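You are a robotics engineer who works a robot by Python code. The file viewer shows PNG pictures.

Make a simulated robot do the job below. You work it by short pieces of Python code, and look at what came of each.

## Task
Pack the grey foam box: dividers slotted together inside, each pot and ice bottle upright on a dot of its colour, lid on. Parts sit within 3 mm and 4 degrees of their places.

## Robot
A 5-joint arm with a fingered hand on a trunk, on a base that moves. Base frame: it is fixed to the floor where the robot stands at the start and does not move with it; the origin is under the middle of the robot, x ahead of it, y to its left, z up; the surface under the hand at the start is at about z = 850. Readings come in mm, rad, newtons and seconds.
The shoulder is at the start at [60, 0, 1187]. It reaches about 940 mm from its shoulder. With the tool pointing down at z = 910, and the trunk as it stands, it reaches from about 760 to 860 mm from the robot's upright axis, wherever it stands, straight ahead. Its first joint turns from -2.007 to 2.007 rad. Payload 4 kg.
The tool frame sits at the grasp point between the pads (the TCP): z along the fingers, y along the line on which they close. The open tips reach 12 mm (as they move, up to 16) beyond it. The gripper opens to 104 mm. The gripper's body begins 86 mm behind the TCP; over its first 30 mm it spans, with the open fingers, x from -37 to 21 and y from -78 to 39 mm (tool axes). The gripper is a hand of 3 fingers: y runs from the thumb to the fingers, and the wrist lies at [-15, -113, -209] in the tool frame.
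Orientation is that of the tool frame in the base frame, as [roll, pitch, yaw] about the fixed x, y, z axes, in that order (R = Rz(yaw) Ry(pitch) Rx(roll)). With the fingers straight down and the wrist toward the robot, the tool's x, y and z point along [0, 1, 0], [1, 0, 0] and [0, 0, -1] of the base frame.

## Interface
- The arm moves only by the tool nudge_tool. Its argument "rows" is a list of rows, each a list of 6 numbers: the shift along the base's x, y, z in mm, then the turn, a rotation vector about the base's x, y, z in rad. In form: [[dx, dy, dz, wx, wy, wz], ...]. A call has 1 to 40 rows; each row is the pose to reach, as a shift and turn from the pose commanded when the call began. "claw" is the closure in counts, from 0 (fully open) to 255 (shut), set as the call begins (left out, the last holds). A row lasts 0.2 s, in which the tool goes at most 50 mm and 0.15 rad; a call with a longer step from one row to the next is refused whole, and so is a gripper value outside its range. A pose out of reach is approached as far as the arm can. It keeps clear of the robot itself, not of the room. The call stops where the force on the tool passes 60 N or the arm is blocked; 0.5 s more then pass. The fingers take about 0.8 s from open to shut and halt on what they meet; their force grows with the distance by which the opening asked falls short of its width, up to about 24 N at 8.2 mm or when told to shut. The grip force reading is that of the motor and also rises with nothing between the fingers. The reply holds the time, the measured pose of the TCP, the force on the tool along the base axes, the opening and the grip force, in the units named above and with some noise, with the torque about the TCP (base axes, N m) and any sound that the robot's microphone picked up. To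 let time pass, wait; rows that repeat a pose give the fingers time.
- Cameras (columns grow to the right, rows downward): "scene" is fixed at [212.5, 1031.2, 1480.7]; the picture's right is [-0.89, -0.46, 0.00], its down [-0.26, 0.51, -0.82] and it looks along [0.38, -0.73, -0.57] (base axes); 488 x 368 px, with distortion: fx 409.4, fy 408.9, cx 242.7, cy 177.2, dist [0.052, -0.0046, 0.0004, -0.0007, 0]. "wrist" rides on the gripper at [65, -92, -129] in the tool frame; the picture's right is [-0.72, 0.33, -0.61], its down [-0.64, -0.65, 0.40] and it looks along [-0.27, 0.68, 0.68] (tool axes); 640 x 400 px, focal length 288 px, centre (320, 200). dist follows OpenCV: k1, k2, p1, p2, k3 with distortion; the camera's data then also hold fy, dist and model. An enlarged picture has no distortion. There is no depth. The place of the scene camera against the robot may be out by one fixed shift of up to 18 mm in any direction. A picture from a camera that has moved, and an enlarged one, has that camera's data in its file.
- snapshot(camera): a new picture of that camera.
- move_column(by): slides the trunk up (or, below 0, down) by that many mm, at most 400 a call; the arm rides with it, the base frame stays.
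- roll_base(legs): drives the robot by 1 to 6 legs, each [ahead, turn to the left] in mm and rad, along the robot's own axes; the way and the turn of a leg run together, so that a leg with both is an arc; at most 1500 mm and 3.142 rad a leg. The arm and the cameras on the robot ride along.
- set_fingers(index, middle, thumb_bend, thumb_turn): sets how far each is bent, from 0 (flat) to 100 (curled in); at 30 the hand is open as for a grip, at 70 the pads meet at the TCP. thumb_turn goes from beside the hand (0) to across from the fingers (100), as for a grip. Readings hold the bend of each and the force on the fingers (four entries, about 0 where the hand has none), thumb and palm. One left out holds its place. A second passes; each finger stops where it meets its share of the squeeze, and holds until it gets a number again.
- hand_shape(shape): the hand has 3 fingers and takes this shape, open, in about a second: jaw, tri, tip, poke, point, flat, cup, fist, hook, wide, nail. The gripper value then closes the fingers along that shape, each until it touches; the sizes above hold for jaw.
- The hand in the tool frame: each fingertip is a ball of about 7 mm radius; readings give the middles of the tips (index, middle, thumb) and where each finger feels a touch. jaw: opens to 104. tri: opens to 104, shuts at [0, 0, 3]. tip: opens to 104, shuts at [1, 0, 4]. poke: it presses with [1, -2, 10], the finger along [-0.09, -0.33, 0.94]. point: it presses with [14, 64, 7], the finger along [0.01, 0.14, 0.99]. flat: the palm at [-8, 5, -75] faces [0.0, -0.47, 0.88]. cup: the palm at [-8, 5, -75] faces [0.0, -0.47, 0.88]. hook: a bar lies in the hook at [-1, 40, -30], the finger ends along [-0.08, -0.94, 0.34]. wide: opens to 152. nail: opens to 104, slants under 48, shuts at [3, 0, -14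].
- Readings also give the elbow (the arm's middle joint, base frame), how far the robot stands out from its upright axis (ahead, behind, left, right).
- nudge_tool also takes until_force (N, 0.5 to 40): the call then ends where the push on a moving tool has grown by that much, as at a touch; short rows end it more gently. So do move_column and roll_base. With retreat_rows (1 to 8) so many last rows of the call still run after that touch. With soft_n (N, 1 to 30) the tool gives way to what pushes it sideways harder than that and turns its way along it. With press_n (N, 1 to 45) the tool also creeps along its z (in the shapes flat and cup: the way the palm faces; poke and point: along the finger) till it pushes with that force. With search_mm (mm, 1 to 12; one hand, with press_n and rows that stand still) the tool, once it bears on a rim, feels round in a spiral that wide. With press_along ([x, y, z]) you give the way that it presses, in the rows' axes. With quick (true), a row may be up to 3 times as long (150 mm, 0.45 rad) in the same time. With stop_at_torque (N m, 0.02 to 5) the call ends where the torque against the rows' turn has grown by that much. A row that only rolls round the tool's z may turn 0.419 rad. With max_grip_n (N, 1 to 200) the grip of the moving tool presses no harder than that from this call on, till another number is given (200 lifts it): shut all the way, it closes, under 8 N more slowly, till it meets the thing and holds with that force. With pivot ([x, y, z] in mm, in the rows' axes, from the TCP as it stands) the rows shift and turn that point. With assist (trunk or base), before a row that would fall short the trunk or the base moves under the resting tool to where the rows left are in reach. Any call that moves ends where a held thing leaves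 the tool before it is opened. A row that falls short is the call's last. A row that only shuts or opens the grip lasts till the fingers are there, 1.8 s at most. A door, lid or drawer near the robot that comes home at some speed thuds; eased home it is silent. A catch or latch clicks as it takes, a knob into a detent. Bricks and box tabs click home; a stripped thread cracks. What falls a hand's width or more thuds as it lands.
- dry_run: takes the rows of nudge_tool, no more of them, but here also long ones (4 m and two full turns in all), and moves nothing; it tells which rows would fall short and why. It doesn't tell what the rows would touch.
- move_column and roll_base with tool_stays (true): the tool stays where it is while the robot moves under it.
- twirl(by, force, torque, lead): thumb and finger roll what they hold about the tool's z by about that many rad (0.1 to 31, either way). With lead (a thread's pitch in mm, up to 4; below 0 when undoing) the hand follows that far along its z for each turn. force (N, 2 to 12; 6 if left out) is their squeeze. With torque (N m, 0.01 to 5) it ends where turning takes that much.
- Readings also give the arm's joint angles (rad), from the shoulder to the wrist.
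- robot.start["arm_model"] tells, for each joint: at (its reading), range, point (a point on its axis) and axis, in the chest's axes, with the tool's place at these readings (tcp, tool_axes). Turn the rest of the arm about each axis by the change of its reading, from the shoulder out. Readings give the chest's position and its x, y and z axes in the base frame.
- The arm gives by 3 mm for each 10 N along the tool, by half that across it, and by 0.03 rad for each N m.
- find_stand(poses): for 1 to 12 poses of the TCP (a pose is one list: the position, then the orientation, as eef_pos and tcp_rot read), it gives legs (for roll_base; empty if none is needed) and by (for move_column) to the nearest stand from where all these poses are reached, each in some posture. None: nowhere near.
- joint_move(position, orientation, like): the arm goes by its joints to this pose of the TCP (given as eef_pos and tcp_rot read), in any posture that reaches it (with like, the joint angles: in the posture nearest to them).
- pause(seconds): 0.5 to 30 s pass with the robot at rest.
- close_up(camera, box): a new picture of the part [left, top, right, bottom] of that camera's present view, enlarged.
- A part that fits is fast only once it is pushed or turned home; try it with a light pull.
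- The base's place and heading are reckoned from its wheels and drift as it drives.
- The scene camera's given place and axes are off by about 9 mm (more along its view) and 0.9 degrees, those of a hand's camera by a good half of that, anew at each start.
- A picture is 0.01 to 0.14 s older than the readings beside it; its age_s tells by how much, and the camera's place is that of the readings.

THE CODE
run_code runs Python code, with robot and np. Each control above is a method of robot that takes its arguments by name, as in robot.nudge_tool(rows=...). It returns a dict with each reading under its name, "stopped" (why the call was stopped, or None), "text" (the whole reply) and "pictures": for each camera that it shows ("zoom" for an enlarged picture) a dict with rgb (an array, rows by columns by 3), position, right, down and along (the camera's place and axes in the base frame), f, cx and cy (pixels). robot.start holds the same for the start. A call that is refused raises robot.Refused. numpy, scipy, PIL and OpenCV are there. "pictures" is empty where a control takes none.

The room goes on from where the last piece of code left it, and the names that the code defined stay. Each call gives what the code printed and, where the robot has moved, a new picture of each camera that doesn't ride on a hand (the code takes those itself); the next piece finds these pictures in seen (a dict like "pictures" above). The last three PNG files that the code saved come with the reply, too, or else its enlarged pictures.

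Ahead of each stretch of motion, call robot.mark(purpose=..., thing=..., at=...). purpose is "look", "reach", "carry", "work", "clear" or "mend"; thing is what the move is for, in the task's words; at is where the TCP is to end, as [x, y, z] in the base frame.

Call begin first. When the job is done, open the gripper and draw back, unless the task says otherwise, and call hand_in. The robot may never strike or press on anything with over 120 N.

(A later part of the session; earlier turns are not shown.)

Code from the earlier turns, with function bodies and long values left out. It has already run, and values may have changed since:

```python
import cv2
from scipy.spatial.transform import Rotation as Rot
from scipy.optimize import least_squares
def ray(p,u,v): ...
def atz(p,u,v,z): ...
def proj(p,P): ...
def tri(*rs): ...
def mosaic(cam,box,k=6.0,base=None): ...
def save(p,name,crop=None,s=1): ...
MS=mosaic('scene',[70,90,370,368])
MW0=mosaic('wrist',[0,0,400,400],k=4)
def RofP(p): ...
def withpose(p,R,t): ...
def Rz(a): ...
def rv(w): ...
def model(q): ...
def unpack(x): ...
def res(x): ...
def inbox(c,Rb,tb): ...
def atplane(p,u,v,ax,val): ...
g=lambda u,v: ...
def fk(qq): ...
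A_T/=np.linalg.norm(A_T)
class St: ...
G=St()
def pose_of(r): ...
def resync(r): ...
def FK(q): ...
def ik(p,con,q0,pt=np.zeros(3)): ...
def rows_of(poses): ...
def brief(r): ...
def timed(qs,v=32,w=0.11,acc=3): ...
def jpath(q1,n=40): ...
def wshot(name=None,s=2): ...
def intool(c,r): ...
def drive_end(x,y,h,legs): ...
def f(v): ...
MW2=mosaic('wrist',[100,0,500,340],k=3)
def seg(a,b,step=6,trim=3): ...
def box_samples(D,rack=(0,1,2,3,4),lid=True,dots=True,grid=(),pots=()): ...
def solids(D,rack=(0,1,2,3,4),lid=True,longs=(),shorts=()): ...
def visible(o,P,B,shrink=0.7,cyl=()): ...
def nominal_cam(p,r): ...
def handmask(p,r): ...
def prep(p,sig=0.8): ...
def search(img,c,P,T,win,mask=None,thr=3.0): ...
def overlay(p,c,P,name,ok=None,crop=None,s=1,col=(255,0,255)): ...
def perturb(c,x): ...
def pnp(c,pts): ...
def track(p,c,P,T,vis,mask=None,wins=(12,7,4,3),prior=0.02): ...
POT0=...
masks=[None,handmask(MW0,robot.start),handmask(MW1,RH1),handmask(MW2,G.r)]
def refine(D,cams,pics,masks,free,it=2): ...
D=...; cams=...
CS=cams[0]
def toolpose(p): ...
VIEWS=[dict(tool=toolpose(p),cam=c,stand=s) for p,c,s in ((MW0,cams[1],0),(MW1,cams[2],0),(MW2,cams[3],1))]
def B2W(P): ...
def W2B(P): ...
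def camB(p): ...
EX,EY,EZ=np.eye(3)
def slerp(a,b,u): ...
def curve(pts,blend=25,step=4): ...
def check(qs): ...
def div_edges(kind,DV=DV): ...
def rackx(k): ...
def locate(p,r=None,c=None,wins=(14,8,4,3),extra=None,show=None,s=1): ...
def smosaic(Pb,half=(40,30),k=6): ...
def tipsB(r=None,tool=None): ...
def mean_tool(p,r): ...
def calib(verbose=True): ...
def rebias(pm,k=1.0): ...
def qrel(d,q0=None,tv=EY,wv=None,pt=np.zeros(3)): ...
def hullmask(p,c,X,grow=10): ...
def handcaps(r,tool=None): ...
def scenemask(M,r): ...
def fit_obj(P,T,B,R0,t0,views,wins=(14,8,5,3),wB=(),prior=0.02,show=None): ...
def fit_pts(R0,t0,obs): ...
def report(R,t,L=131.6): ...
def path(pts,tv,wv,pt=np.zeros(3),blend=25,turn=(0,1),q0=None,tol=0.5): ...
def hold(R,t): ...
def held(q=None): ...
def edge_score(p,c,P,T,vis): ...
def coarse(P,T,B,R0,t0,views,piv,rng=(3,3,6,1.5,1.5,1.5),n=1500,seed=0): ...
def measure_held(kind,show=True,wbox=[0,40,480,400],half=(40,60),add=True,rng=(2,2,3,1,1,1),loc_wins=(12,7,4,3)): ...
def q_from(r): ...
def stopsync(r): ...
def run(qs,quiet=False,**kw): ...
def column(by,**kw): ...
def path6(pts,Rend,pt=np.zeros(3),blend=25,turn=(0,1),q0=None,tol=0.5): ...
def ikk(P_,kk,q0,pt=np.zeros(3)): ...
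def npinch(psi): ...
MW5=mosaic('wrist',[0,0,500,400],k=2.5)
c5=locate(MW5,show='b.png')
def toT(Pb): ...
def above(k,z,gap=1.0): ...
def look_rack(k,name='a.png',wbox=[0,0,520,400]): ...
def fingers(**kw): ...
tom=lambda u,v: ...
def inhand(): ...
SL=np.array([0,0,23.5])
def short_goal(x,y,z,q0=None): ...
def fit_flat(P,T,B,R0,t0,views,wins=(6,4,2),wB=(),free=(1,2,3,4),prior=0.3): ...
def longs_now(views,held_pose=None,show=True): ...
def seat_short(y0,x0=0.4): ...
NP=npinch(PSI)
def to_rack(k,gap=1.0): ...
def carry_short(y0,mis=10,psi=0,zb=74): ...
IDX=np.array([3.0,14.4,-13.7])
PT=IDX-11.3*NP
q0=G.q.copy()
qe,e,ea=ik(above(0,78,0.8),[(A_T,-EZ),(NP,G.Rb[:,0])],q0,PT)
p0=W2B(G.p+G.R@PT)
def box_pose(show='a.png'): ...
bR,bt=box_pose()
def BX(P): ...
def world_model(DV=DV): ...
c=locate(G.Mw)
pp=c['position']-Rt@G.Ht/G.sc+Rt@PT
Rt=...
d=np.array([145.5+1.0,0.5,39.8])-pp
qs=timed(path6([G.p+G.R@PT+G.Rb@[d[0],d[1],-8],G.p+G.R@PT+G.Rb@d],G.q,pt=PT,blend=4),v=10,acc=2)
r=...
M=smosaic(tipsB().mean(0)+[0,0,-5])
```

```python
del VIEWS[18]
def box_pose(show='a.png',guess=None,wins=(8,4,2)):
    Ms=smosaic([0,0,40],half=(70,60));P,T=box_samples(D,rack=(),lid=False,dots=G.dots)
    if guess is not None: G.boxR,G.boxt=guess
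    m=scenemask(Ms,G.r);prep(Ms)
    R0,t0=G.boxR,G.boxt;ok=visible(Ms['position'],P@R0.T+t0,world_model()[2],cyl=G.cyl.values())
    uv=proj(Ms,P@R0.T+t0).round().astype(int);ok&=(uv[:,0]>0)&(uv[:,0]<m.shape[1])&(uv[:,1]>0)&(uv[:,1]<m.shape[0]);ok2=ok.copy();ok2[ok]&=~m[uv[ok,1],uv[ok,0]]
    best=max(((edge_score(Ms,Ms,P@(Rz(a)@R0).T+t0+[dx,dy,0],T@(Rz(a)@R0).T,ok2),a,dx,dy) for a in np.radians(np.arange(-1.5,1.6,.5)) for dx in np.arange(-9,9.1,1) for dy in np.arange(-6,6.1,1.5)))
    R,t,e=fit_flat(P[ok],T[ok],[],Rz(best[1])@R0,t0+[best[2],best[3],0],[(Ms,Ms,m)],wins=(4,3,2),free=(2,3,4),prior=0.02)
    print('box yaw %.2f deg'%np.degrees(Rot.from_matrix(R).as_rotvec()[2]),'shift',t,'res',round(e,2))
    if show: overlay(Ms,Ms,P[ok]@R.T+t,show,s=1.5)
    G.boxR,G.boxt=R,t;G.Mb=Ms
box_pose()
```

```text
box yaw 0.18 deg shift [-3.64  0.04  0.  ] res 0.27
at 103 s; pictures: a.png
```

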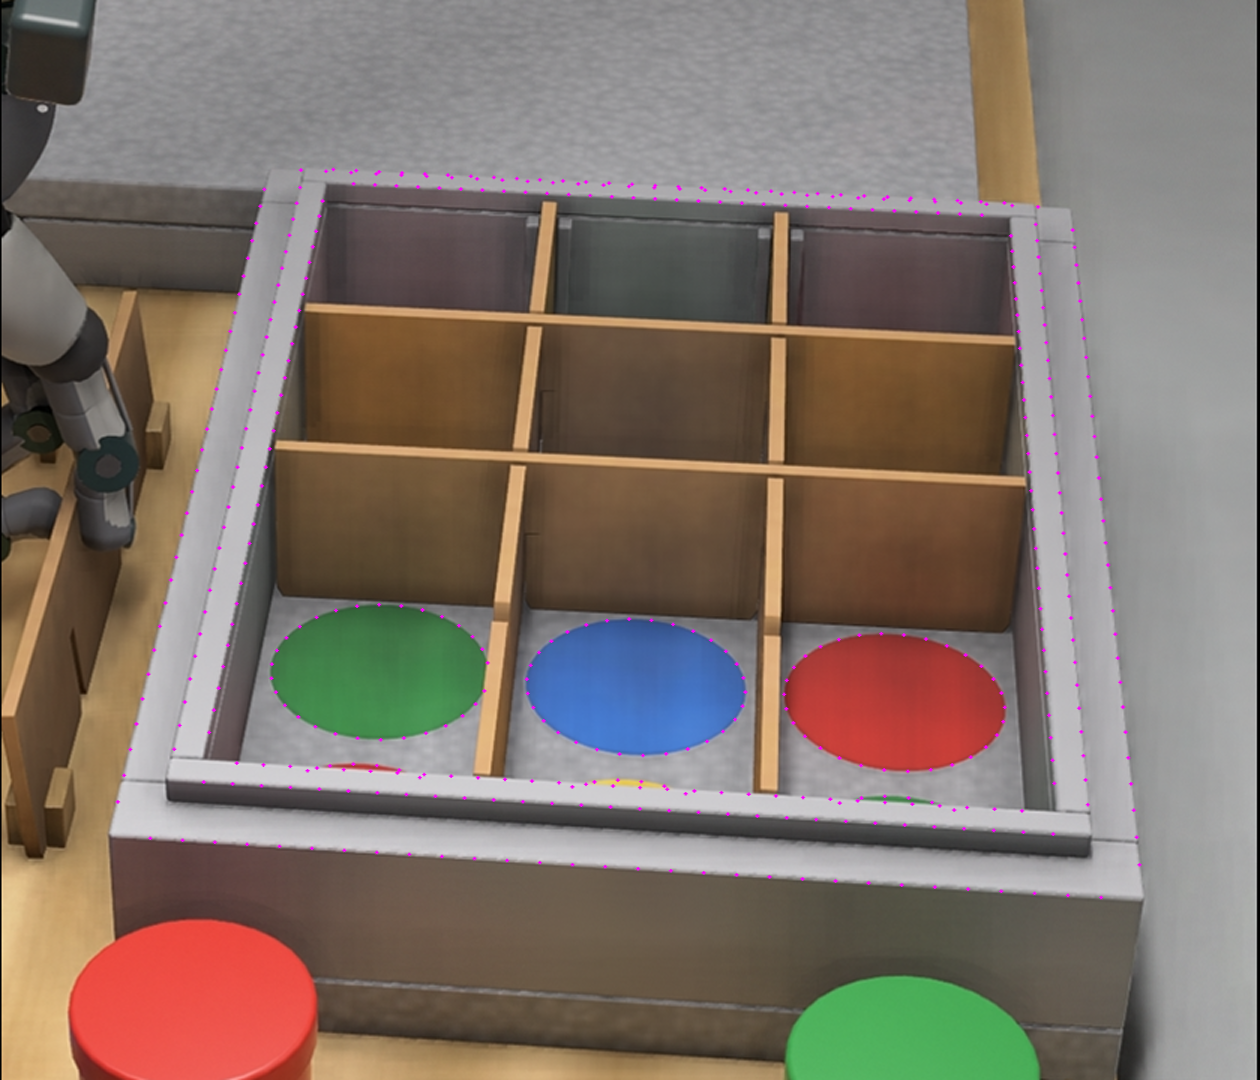

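```python
robot.mark(purpose='carry',thing='third short divider',at=list(map(float,B2W(BX([0,67,60])))))
G.rack=[]
P0=G.p+G.R@PT
qs=timed(path6([P0+G.Rb@[-2.5,0,5],P0+G.Rb@[-2.5,0,17],P0+G.Rb@[12,0,50],P0+G.Rb@[6,0,84]],G.q,pt=PT,blend=[3,6,15]),v=16,acc=4)
r=run(qs);print(r['fingertips'])
def guess_short(mis=13):
    F=np.array(G.r['fingertips']);psi=3.7+(F[2,0]-F[0,0]-0.3)*3.9
    n=npinch(np.radians(psi))*np.cos(np.radians(mis))+A_T*np.sin(np.radians(mis))
    up=-A_T-n*(-A_T@n);up/=np.linalg.norm(up);G.oR=np.c_[n,np.cross(up,n),up];G.ot=F[2]+8.2*n-36.5*up+np.cross(up,n)*2.5;G.ocam=None;print('psi guess',psi)
guess_short()
R_,t_=measure_held('S',wbox=[100,40,500,400],half=(55,45),rng=(3,10,8,2,2,2),add=False);inhand()
```

```text
t 105.1 stopped None | pos [653.1, 347.1, 981.8] cmd [653.6 348.2 982. ] | F [0.5, 0.5, -0.3] T [0.01, 0.0, 0.01] | open 2.2 grip 6.1 [5.9, 0.0, 0.0, 0.1, 6.1, 0.1] | q [0.042, 0.932, 0.0, 1.508, 0.0, 0.703, -0.035] {'touch': [[4.5, 15.3, -5.1], None, [3.5, 11.1, -3.8]], "joints allow a turn about the tool's z of": [0.0, 0.0]}
[[3.0, 18.7, -11.8], [-9.1, -4.6, -46.7], [4.8, 6.1, -0.8]]
psi guess 9.549999999999999
locate (216, 0.24) [139.01  67.94 291.76]
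fit [63, 74] 0.33
tilts deg (about X,Y,Z) [-1.23  8.29  2.83] bottom ends [146.48  97.05  80.45] [156.4  -98.26  83.95] top mid [158.15   0.56 128.4 ]
change against plan [-4.56 -5.74 -5.13] [-3.62 -0.44 -2.54]
mismatch deg 8.3, psi 2.2, end-to-end tilt 1.0 tips in the divider [array([ 9.9, -0.8, 38.2]), array([  6.6, -13.6,  79.8]), array([-6.5,  0.4, 34.6])] [array([ 3.7,  0.5, 33.9]), None, array([-0.6, -0.7, 34.8])]
at 105 s; pictures: scene, a.png, b.png
```

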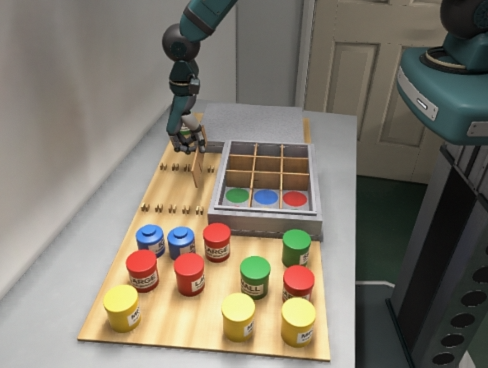

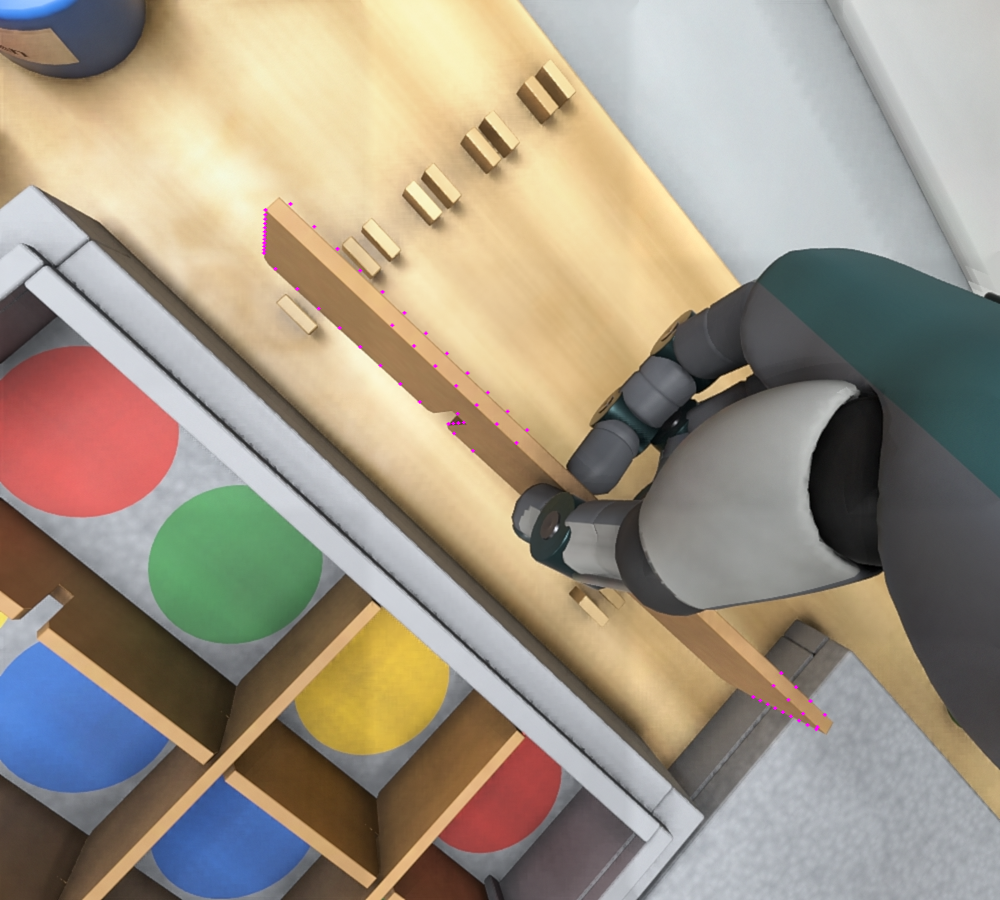

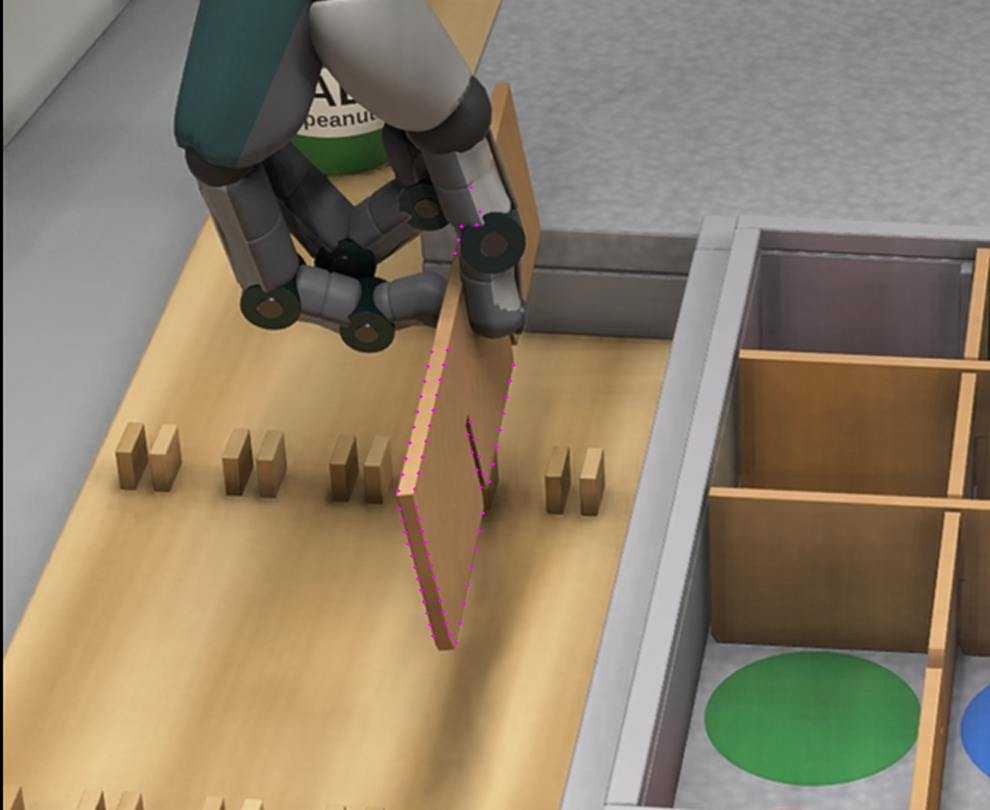

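```python
def short_goal(x,y,z,q0=None):
    q0=(G.q if q0 is None else q0).copy()
    q,e,ea=ik(B2W(BX([x,y,z])),[(G.oR[:,1],-G.Rb@G.boxR[:,0])],q0,G.ot+G.oR@SL);assert e<.2 and ea<1e-3,(e,ea);return q
q0=G.q.copy();q0[6]-=1.3
qe=short_goal(0,66.7,93.5,q0);print(qe);report(*held(qe),97.8)
pts_=G.ot+G.oR@SL
qs=timed(path6([B2W(BX([0,66.7,103])),B2W(BX([0,66.7,93.5]))],qe,pt=pts_,blend=9,turn=(0,.9)),v=24,w=0.11,acc=4)
if check(qs): r=run(qs)
R_,t_=measure_held('S',wbox=[100,40,500,400],half=(55,45),rng=(2,4,4,1.5,1.5,1.5));inhand()
def slot_tops(R,t): return [(G.boxR.T@(R@[0,y,23.5]+t-G.boxt)).round(1) for y in (-33.7,33.7)]
print(slot_tops(R_,t_))
```

```text
[-0.25  0.72  0.    2.05  0.    0.39 -1.26]
tilts deg (about X,Y,Z) [-6.92  6.9  89.99] bottom ends [-101.64   62.85   70.4 ] [93.96 63.48 70.4 ] top mid [ -3.86  70.3  116.55]
18 rows: every row is in reach
t 109.0 stopped None | pos [495.9, 351.3, 971.4] cmd [495.8 351.4 970.1] | F [0.3, 0.0, 1.3] T [-0.03, -0.04, -0.02] | open 2.2 grip 6.1 [6.1, 0.0, 0.0, 0.0, 6.1, 0.0] | q [-0.257, 0.716, 0.0, 2.058, 0.0, 0.386, -1.257] {'touch': [[5.8, 14.4, -5.4], None, [4.2, 10.5, -4.1]], "joints allow a turn about the tool's z of": [0.0, 0.0]}
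locate (240, 0.19) [-67.55  58.59 281.83]
fit [73, 111] 0.31
tilts deg (about X,Y,Z) [-6.63  7.02 90.05] bottom ends [-99.48  65.55  71.49] [96.09 66.29 70.58] top mid [ -1.51  72.98 117.2 ]
change against plan [-0.11  0.19 -0.19] [-2.25  1.72 -2.17]
mismatch deg 8.2, psi 2.1, end-to-end tilt 0.8 tips in the divider [array([ 7.3,  1.5, 37.1]), array([  4.1, -11. ,  78.8]), array([-9. ,  2.8, 33.5])] [array([ 0.4,  4.1, 33.6]), None, array([-3.6,  2.3, 34.3])]
[array([36. , 69.4, 94.1]), array([-31.4,  69.4,  94.4])]
at 109 s; pictures: scene, a.png, b.png
```

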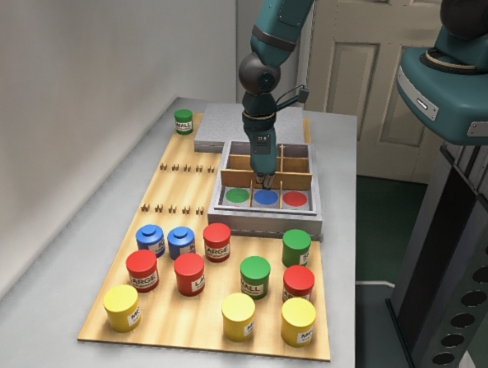

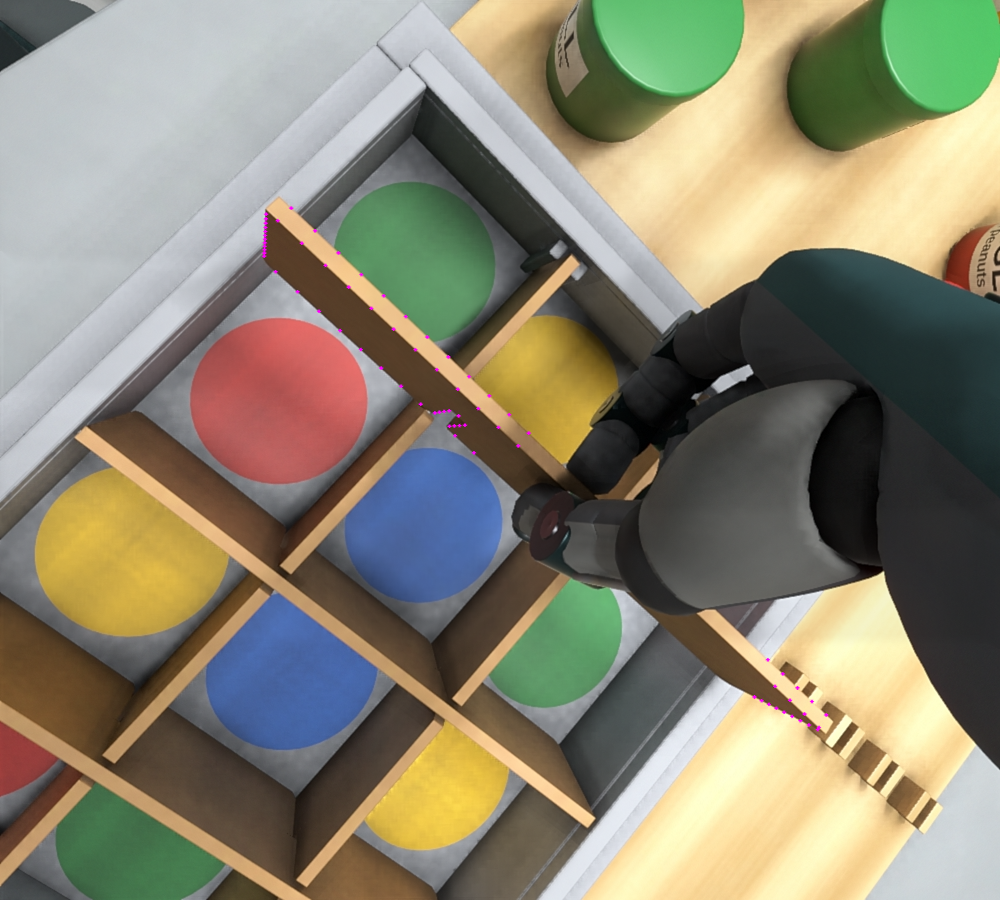

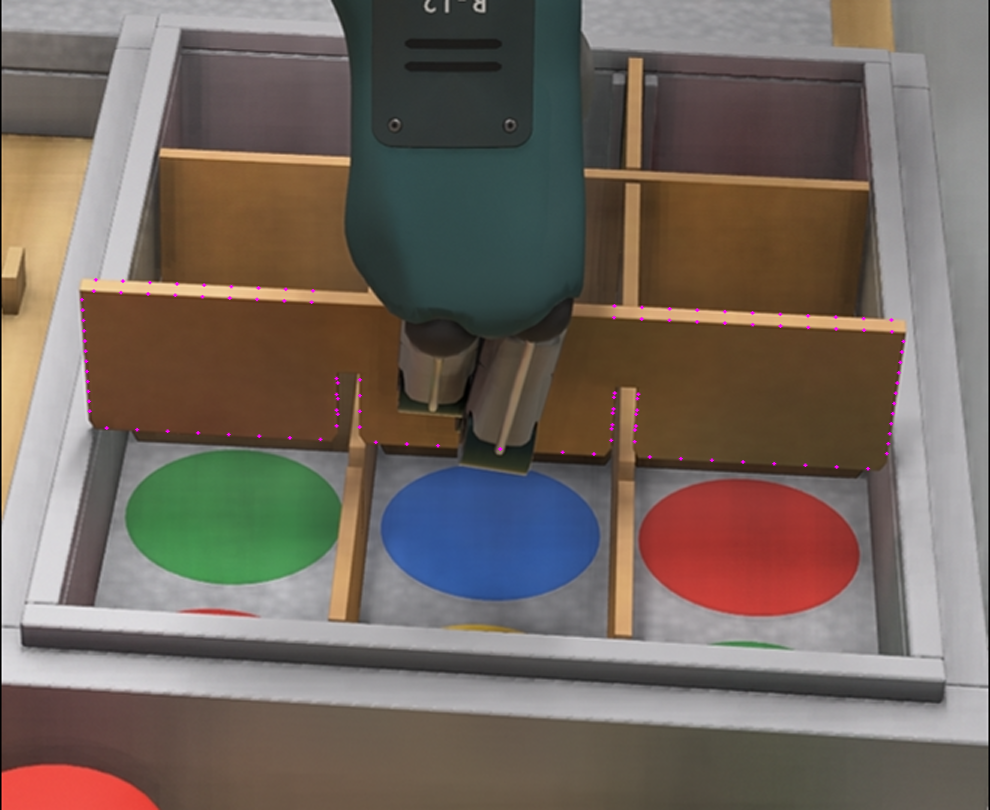

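```python
loc=lambda P:G.boxR.T@(P-G.boxt)
for u,v in [(260,156),(760,181)]: print('short',loc(atz(G.Ms,u/1.5,v/1.5,64.5)))
for u,v in [(356,468),(627,481)]: print('slot edge',loc(atz(G.Ms,u/1.5,v/1.5,64.5)))
for u,v in [(341,615),(620,631)]: print('long',loc(atz(G.Ms,u/1.5,v/1.5,64.5)))
for u,v in [(426,416),(290,567),(265,590)]: print('wrist: long ends at slots',loc(atz(G.c,u,v,64.5)))
```

```text
short [ 70.09 -68.61  64.5 ]
short [-68.55 -69.21  64.5 ]
slot edge [33.42 71.03 64.5 ]
slot edge [-33.43  69.95  64.5 ]
long [ 32.94 127.83  64.5 ]
long [-32.42 127.5   64.5 ]
wrist: long ends at slots [-33.78  62.5   64.5 ]
wrist: long ends at slots [-32.73   4.39  64.5 ]
wrist: long ends at slots [-33.48  -4.79  64.5 ]
at 109 s; pictures: none, as the robot has not moved
```

```python
pts_=G.ot+G.oR@SL;y0=66.6;wv=-G.Rb@G.boxR[:,0]
qs=path([B2W(BX([0.1,y0,90])),B2W(BX([0.1,y0+.3,65.5]))],G.oR[:,1],wv,pt=pts_,blend=2,turn=(0,.15))
pp=G.ot+G.oR@[0,0,34.]
qs+=path([B2W(BX([0.1,y0+1.2,67.7])),B2W(BX([0.1,y0+0.4,59.8])),B2W(BX([0.1,y0,51.4]))],G.oR[:,1],wv,pt=pp,blend=3,q0=qs[-1])[1:]
r=run(timed(qs,v=4,acc=2),until_force=4)
Mw=mosaic('wrist',[100,40,500,400],k=2.5);save(Mw,'a.png');box_pose('b.png')
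```

```text
t 112.3 stopped None | pos [495.2, 346.9, 919.1] cmd [495.4 346.4 916.7] | F [0.3, 0.0, 3.1] T [0.07, 0.04, -0.01] | open 2.2 grip 6.1 [6.2, 0.1, 0.1, 0.0, 6.9, 0.0] | q [-0.244, 0.859, 0.0, 2.019, 0.0, 0.281, -1.267] {'touch': [[6.6, 13.4, -6.9], None, [5.1, 10.1, -4.8]], "joints allow a turn about the tool's z of": [0.0, 0.0]}
box yaw 0.20 deg shift [-3.69 -0.49  0.  ] res 0.3
at 112 s; pictures: scene, a.png, b.png
```

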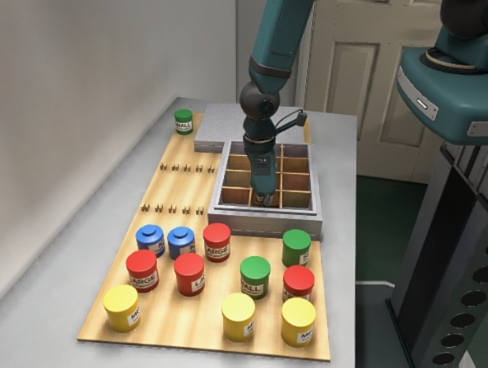

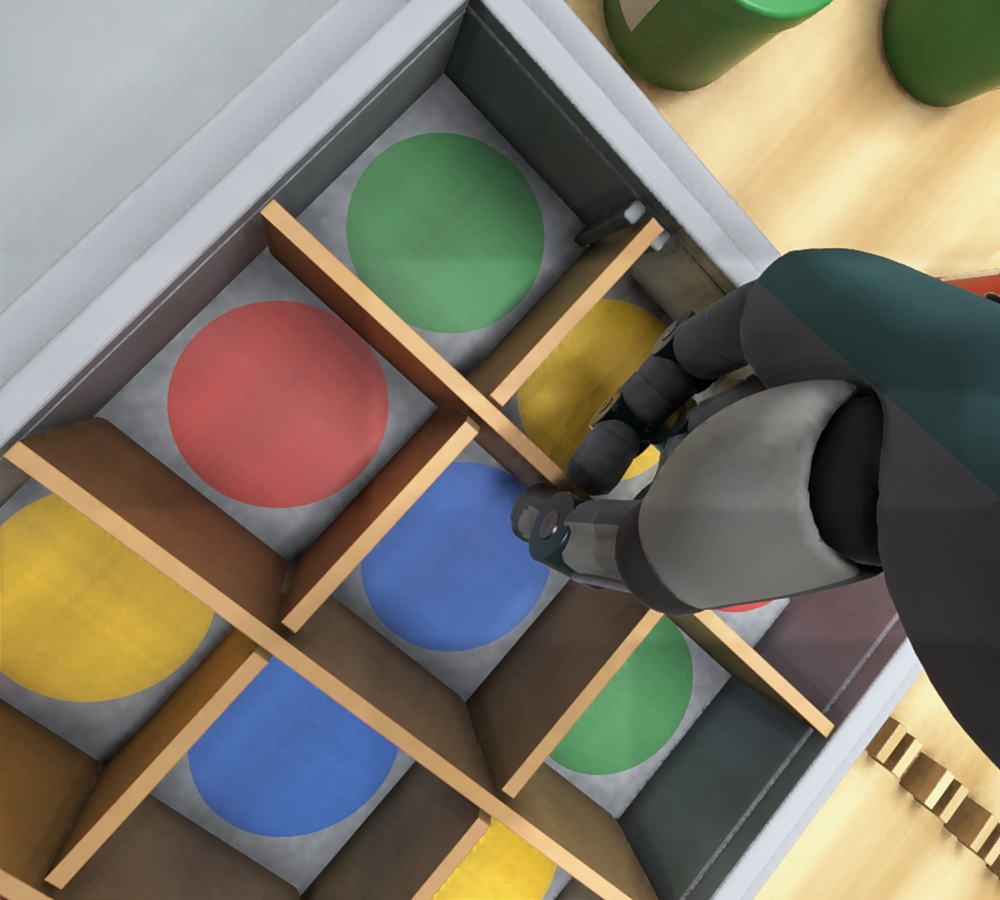

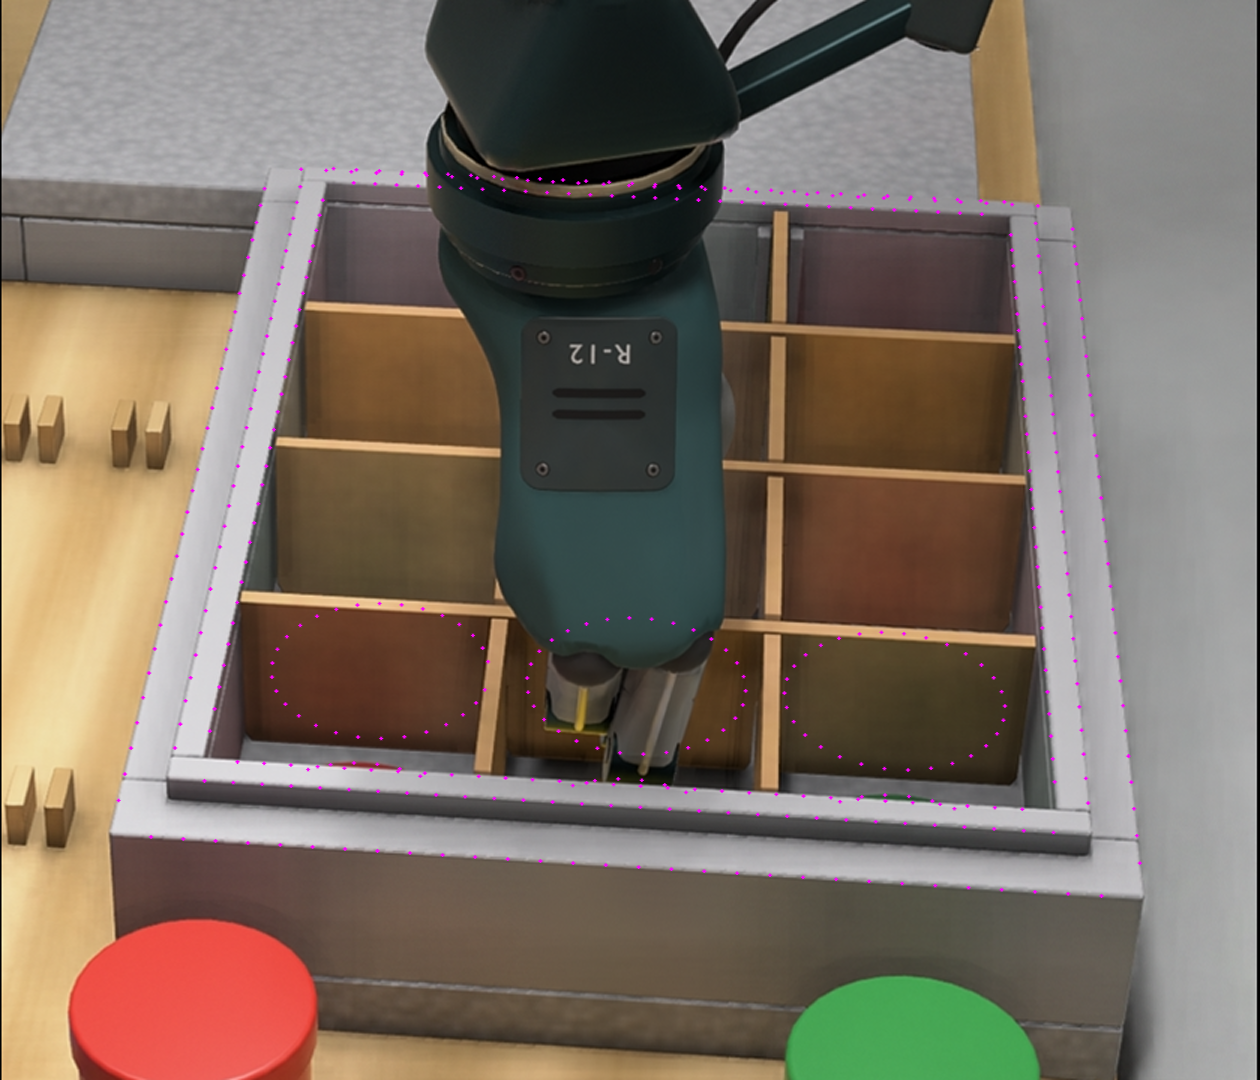

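```python
PD=dict(rc=26.5,rb=25.,h=60.,hc=11.)
BD=dict(rc=26.,rb=26.,h=60.,hs=48.,rk=12.,hk=7.)
def pot_edges(o,PD,bottle=False,n=48):
    """outline of an upright pot at the origin seen from o (pot frame)"""
    a0=np.arctan2(o[1],o[0]);P=[];T=[]
    def arc(r,z,a):
        P.append(np.c_[r*np.cos(a),r*np.sin(a),0*a+z]);T.append(np.c_[-np.sin(a),np.cos(a),0*a])
    def sil(r,z0,z1,m):
        b=np.arccos(min(1,r/np.hypot(o[0],o[1])))
        for s in (-1,1):
            z=np.linspace(z0,z1,m);P.append(np.c_[0*z+r*np.cos(a0+s*b),0*z+r*np.sin(a0+s*b),z]);T.append(np.tile([0,0,1.],(m,1)))
    if not bottle:
        arc(PD['rc']-.35,PD['h']-.35,a0+np.linspace(0,2*np.pi,n,endpoint=False));sil(PD['rc'],PD['h']-PD['hc']+2,PD['h']-2.5,3)
        sil(PD['rb'],4,PD['h']-PD['hc']-6,8)
    else:
        arc(PD['rk']-.35,PD['h']-.35,a0+np.linspace(0,2*np.pi,n//2,endpoint=False));arc(PD['rb']-.4,PD['hs'],a0+np.linspace(0,2*np.pi,n,endpoint=False));sil(PD['rb'],4,PD['hs']-3,8)
    arc(PD['rb']-.4,.4,a0+np.linspace(-1.2,1.2,n//3))
    return np.vstack(P),np.vstack(T)
def pot_obs(name,xyz,dim,view,win,R=np.eye(3),extraB=None):
    p,c,m=view;bottle=name[0]=='B';o=R.T@(c['position']-xyz);P,T=pot_edges(o,dim,bottle);X=P@R.T+xyz
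    ok,uv,n=search(prep(p),c,X,T@R.T,win,m,thr=4)
    ok&=visible(c['position'],X,extraB if extraB is not None else world_model()[2],cyl=[v for k,v in G.cyl.items() if k!=name])
    own=[(0,0,1.5,dim['hs']-2,dim['rb']-2),(0,0,dim['hs'],dim['h']-2,dim['rk']-1.5)] if bottle else [(0,0,1.5,dim['h']-2,dim['rb']-2),(0,0,dim['h']-dim['hc'],dim['h']-2,dim['rc']-1.3)]
    ok&=visible(o,P,[],cyl=own)
    return ok,uv,n,X
MSc=withpose(MS,RofP(CS),CS['position'])
PV=[(MS,MSc,None),(MW0,cams[1],masks[1]),(MW2,cams[3],masks[3]),(MW5,c5,handmask(MW5,G.r))]
POT={k:np.array(v,float) for k,v in POT0.items()}
print('bottle tops',tri(ray(MSc,477,750+82),ray(c5,1119,78)),atz(MSc,664,750+96,60))
POT['B1']=atz(MSc,477,750+82,60)[:2];POT['B2']=atz(MSc,664,750+96,60)[:2]
B0=solids(D,rack=(0,1,2,3,4),lid=True);names_=list(POT)
for win in (10,6,4,3):
    G.cyl={k:(v[0],v[1],0,61,28) for k,v in POT.items()}
    obs=[(k,v,)+pot_obs(k,np.r_[POT[k],0],BD if k[0]=='B' else PD,v,win,extraB=B0)[:3] for k in names_ for v in PV]
    obs=[o for o in obs if o[2].sum()>8]
    def unp(x):
        pd=dict(PD);bd=dict(BD)
        for i,k in enumerate(('rc','rb','h')): pd[k]+=x[i]
        for i,k in enumerate(('rb','h','hs','rk')): bd[k]+=x[3+i]
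        return pd,bd,{k:POT[k]+x[7+2*i:9+2*i] for i,k in enumerate(names_)}
    def f(x):
        pd,bd,pos=unp(x);e=[x*0.05]
        for k,v,ok,uv,n in obs:
            xyz=np.r_[pos[k],0];X=pot_edges(v[1]['position']-xyz,bd if k[0]=='B' else pd,k[0]=='B')[0][ok]+xyz
            e.append(((proj(v[1],X)-uv[ok])*n[ok]).sum(1))
        return np.concatenate(e)
    s=least_squares(f,np.zeros(7+24),loss='cauchy',f_scale=max(.7,win/5));PD,BD,POT=unp(s.x)
print(PD,BD,np.median(np.abs(s.fun)));print({k:v.round(1).tolist() for k,v in POT.items()})
allP=np.vstack([pot_edges(MSc['position']-np.r_[v,0],BD if k[0]=='B' else PD,k[0]=='B')[0]+np.r_[v,0] for k,v in POT.items()])
overlay(MS,MSc,allP,'a.png',crop=[150,760,1550,1600])
```

```text
bottle tops (array([222.62, 210.12,  59.56]), [np.float64(0.7907277168932548), np.float64(0.7907277168932766)]) [158.55 211.66  60.  ]
{'rc': np.float64(27.331232463126593), 'rb': np.float64(25.755401890347155), 'h': np.float64(61.417963427945594), 'hc': 11.0} {'rc': 26.0, 'rb': np.float64(26.947171035179135), 'h': np.float64(60.61622533918521), 'hs': np.float64(47.7466345827947), 'rk': np.float64(13.911753838648355), 'hk': 7.0} 0.4550088016473135
{'R1': [87.1, 209.1], 'R2': [212.8, 294.3], 'R3': [125.1, 294.8], 'R4': [-71.4, 306.8], 'G1': [-69.4, 212.4], 'G2': [5.8, 291.2], 'Y1': [222.4, 377.2], 'Y2': [27.9, 377.2], 'Y3': [-69.3, 377.3], 'G3': [258.1, -288.6], 'B1': [222.6, 211.5], 'B2': [159.1, 212.1]}
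at 112 s; pictures: a.png
```

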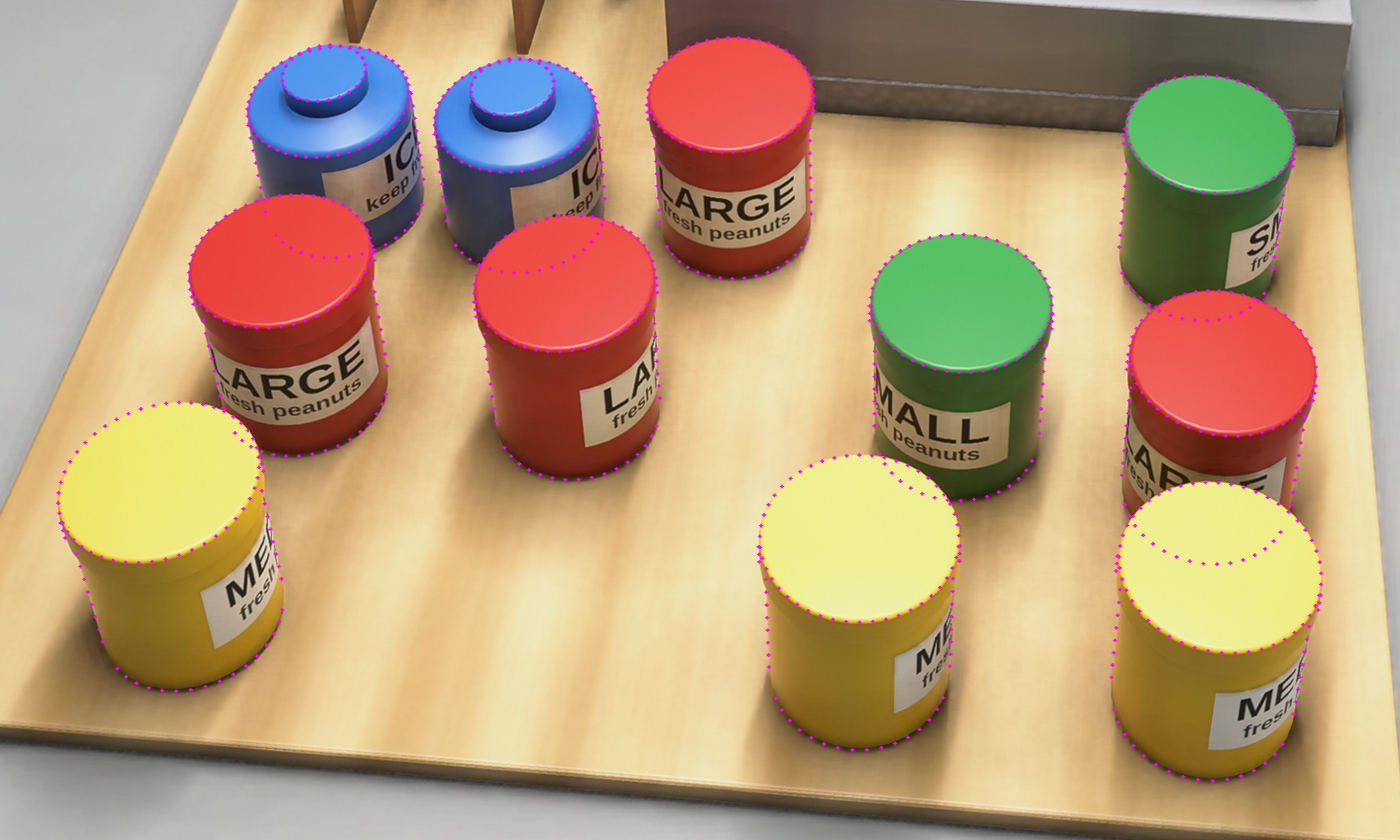

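```python
def timed2(qs,vf,w=0.13,a=7.0,vmin=3.0):
    """rows from a dense joint path; vf(tcp in box frame, share of way) is the most mm a row; a: most change of that from row to row"""
    qs=np.array(qs);ps=[FK(q) for q in qs];P=np.array([p for p,R in ps])
    dl=np.linalg.norm(np.diff(P,axis=0),axis=1);da=np.array([Rot.from_matrix(b[1]@c[1].T).magnitude() for c,b in zip(ps,ps[1:])])
    dl=np.maximum(dl,1e-4);s=np.r_[0,np.cumsum(dl)]
    v=np.array([vf(W2B(p),u) for p,u in zip(P,s/s[-1])],float);v[1:]=np.minimum(v[1:],w*dl/np.maximum(da,1e-9));v[0]=min(v[0],vmin);v[-1]=min(v[-1],vmin)
    for i in range(1,len(v)): v[i]=min(v[i],np.sqrt(v[i-1]**2+2*a*dl[i-1]))
    for i in range(len(v)-2,-1,-1): v[i]=min(v[i],np.sqrt(v[i+1]**2+2*a*dl[i]))
    t=np.r_[0,np.cumsum(dl*2/(v[1:]+v[:-1]))];n=int(np.ceil(t[-1]))
    return [np.array([np.interp(x,t,qs[:,j]) for j in range(7)]) for x in np.linspace(0,t[-1],n+1)[1:]]
GP=np.array([-1.,0,3.5])   # the pot's axis at the height of the fingertips, in the tool
HG=PD['h']-4.3
CL=98
def near(xy,z,v0,v1=36,r=12): return lambda p,u: v0 if np.hypot(*(p[:2]-xy))<r and p[2]<z else v1
robot.mark(purpose='clear',thing='third short divider',at=list(map(float,G.p+[0,0,55])))
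r=fingers(thumb_bend=69)
G.shorts=[-68.9,-0.3,66.6];G.ocam=None
p0=W2B(G.p)
r=run(timed2(path6([B2W(p0+[0,1.2,3]),B2W(p0+[0,1.2,35]),B2W(p0+[25,-35,85])],G.q,blend=[1,25]),lambda p,u:28))
r=robot.hand_shape(shape='jaw');G.r=r
xy=POT['G3'];robot.mark(purpose='reach',thing='green pot',at=list(map(float,B2W(np.r_[xy,HG+3.5]))))
q0=G.q.copy();q0[6]=0;q0[5]-=.6
qe=ik(B2W(np.r_[xy,HG+30]),[(EZ,-EZ)],q0,GP)[0]
qs=timed2(path6([B2W(np.r_[xy,135]),B2W(np.r_[xy,HG+30])],qe,pt=GP,blend=45,turn=(0,.85)),lambda p,u:36)
if check(qs): r=run(qs,claw=CL)
print(r['fingertips'])
wshot('a.png')
```

```text
t 113.6 stopped None | pos [496.1, 345.9, 917.2] cmd [495.4 346.4 916.7] | F [0.0, -0.5, 0.3] T [-0.01, -0.01, 0.03] | open 22.6 grip 0.0 [0.0, 0.0, 0.1, 0.0, 0.1, 0.1] | q [-0.244, 0.86, 0.0, 2.019, 0.0, 0.279, -1.267] {'mean force': [-0.13, -0.08, 0.71]}
[[2.6, 19.0, -13.0], [-9.1, -4.6, -46.7], [-1.6, -13.9, 4.7]] [71.0, 93.0, 70.0, 100.0] along 5.6 normal 36.9 x 4.2
t 115.5 stopped None | pos [532.3, 323.4, 1004.0] cmd [ 531.9  323.2 1002.2] | F [-0.4, 0.5, -0.2] T [0.01, 0.01, 0.01] | open 17.2 grip 0.0 [0.1, 0.0, 0.1, 0.0, 0.0, 0.0] | q [-0.141, 0.648, 0.0, 2.033, 0.0, 0.471, -1.264] {"joints allow a turn about the tool's z of": [0.0, 0.0]}
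22 rows: every row is in reach
t 121.3 stopped None | pos [865.8, 128.0, 952.9] cmd [866.  127.4 952.3] | F [-0.4, -0.3, 0.8] T [0.02, -0.01, -0.03] | open 63.9 grip 0.0 [0.0, 0.0, 0.0, 0.0, 0.0, 0.1] | q [0.485, 1.072, 0.0, 1.419, 0.0, 0.009, 0.0] {"joints allow a turn about the tool's z of": [0.0, 0.0]}
[[6.2, 39.5, 3.0], [-10.3, 39.0, 4.5], [0.5, -38.8, 3.2]]
at 121 s; pictures: scene, a.png
```

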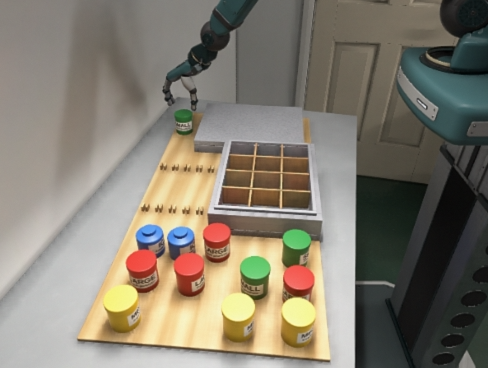

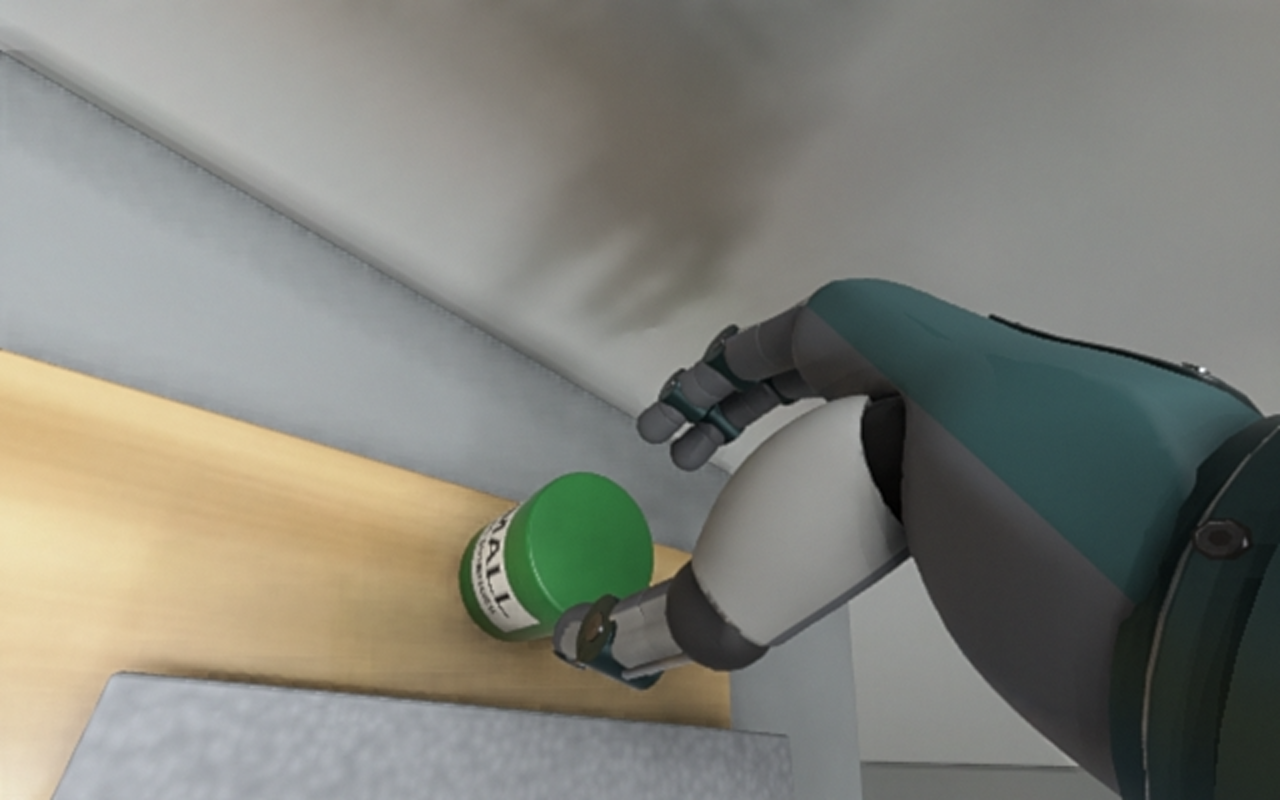

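```python
def fit_pot(name,xyz,views,R0=np.eye(3),wins=(10,6,4,2),tilt=False,zprior=0.02,show=None,wB=None):
    dim=BD if name[0]=='B' else PD;x=np.zeros(5);xyz=np.array(xyz,float);piv=np.array([0,0,55.])
    def pose(x):
        R=rv(np.r_[x[3:],0]/100)@R0;return R,xyz+x[:3]+R0@piv-R@piv
    for w in wins:
        R,t=pose(x);obs=[(v,)+pot_obs(name,t,dim,v,w,R,wB) for v in views]
        def f(x):
            R,t=pose(x);e=[x*[.02,.02,zprior,.05 if tilt else 50,.05 if tilt else 50]]
            for v,ok,uv,n,X in obs:
                if ok.any(): e.append(((proj(v[1],pot_edges(R.T@(v[1]['position']-t),dim,name[0]=='B')[0][ok]@R.T+t)-uv[ok])*n[ok]).sum(1))
            return np.concatenate(e)
        s=least_squares(f,x,loss='cauchy',f_scale=max(.7,w/5));x=s.x
    R,t=pose(x);st=([int(o[1].sum()) for o in obs],round(float(np.median(np.abs(s.fun))),2))
    if show:
        ims=[]
        for v,ok,uv,n,X in obs:
            X=pot_edges(R.T@(v[1]['position']-t),dim,name[0]=='B')[0]@R.T+t;u=proj(v[1],t+R@[0,0,35])[0];hw_=int(v[1]['f']*62/((t+[0,0,35]-v[1]['position'])@v[1]['along']))
            A=np.array([[1,0,hw_-u[0]],[0,1,hw_-u[1]]])*(300/hw_);im=cv2.warpAffine(v[0]['rgb'],A,(600,600),flags=cv2.INTER_CUBIC)
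            for a,b in proj(v[1],X[ok])@A[:,:2].T+A[:,2]: cv2.circle(im,(int(a*16),int(b*16)),20,(255,0,255),-1,cv2.LINE_AA,4)
            ims.append(im)
        save(np.hstack(ims),show)
    return R,t,st
def wmosaic_at(Pb,half=(75,65),k=4):
    u,v=proj(camB(wshot()),np.array(Pb,float))[0]
    l=float(np.clip(u-half[0],0,640-2*half[0]));t=float(np.clip(v-half[1],0,400-2*half[1]))
    return mosaic('wrist',[l,t,l+2*half[0],t+2*half[1]],k)
def pot_vs_tool(name,xyz,show='a.png',tilt=False):
    """the pot in the tool frame, by the wrist camera alone"""
    Mw=wmosaic_at(np.array(xyz)+[0,0,35]);c=camB(Mw)
    R,t,st=fit_pot(name,xyz,[(Mw,c,handmask(Mw,G.r))],show=show,tilt=tilt,wins=(16,8,4,2))
    p,Rt=toolpose(Mw);return Rt.T@G.Rb@R,Rt.T@(B2W(t)-p),t,st
oR,ot,t,st=pot_vs_tool('G3',np.r_[POT['G3'],0]);print(ot,t,st,'by command',G.R.T@(B2W(np.r_[POT['G3'],0])-G.p))
```

```text
[-4.73  2.06 93.37] [ 259.48 -292.19   -1.8 ] ([41], 0.27) by command [-1.   -0.   91.09]
at 121 s; pictures: a.png
```

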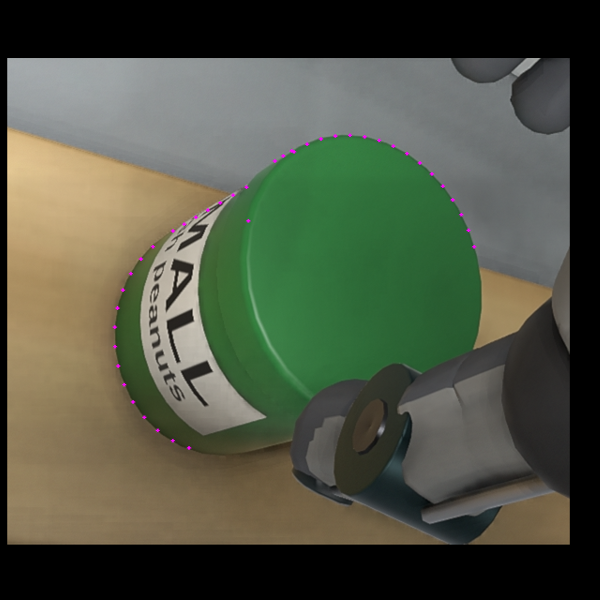

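```python
def pot_vs_tool(name,xyz,show='a.png',tilt=False,zprior=0.02,R0=np.eye(3)):
    Mw=wmosaic_at(np.array(xyz)+[0,0,35]);c=camB(Mw);G.Mw=Mw
    R,t,st=fit_pot(name,xyz,[(Mw,c,handmask(Mw,G.r))],show=show,tilt=tilt,wins=(16,8,4,2),zprior=zprior,R0=R0)
    p,Rt=toolpose(Mw);return Rt.T@G.Rb@R,Rt.T@(B2W(t)-p),t,st
oR,ot,t,st=pot_vs_tool('G3',np.r_[POT['G3'],0],zprior=20);print(ot,t,st)
d=G.R@(ot-[GP[0],GP[1],GP[2]+HG]);print(d)
P0=G.p+G.R@GP
qs=timed2(path([P0+[d[0],d[1],-12],P0+d],EZ,-EZ,pt=GP,blend=6),lambda p,u:10)
r=run(qs)
r=run([G.q]*3,claw=255,max_grip_n=14);print(r['fingertips'])
M=smosaic(tipsB().mean(0)+[0,0,-10]);overlay(M,M,tipsB(),'b.png',s=2);wshot('a.png')
```

```text
[-4.73  2.05 93.34] [ 259.46 -292.17   -1.77] ([41], 0.27)
[  2.03  -3.73 -32.72]
t 122.6 stopped None | pos [867.2, 123.3, 919.2] cmd [868.  123.7 919.6] | F [-0.1, -0.1, 0.1] T [0.0, 0.01, 0.02] | open 63.9 grip 0.0 [0.0, 0.0, 0.1, 0.1, 0.0, 0.0] | q [0.494, 1.154, 0.0, 1.367, 0.0, -0.023, -0.007] {"joints allow a turn about the tool's z of": [0.0, 0.0]}
t 124.2 stopped None | pos [867.4, 123.7, 919.5] cmd [868.  123.7 919.6] | F [0.7, 1.1, 0.2] T [0.02, -0.02, 0.0] | open 45.9 grip 13.9 [8.5, 4.4, 0.1, 0.0, 12.9, 0.1] | q [0.492, 1.154, 0.0, 1.367, 0.0, -0.023, -0.007] {'mean force': [0.04, 0.13, -0.04], 'touch': [[4.6, 25.4, 4.1], [-8.9, 24.6, 4.6], [-1.6, -28.3, 3.7]], "joints allow a turn about the tool's z of": [0.0, 0.0]}
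[[5.8, 29.6, 4.3], [-10.6, 28.9, 3.7], [-0.4, -32.7, 3.3]]
at 124 s; pictures: scene, b.png, a.png
```

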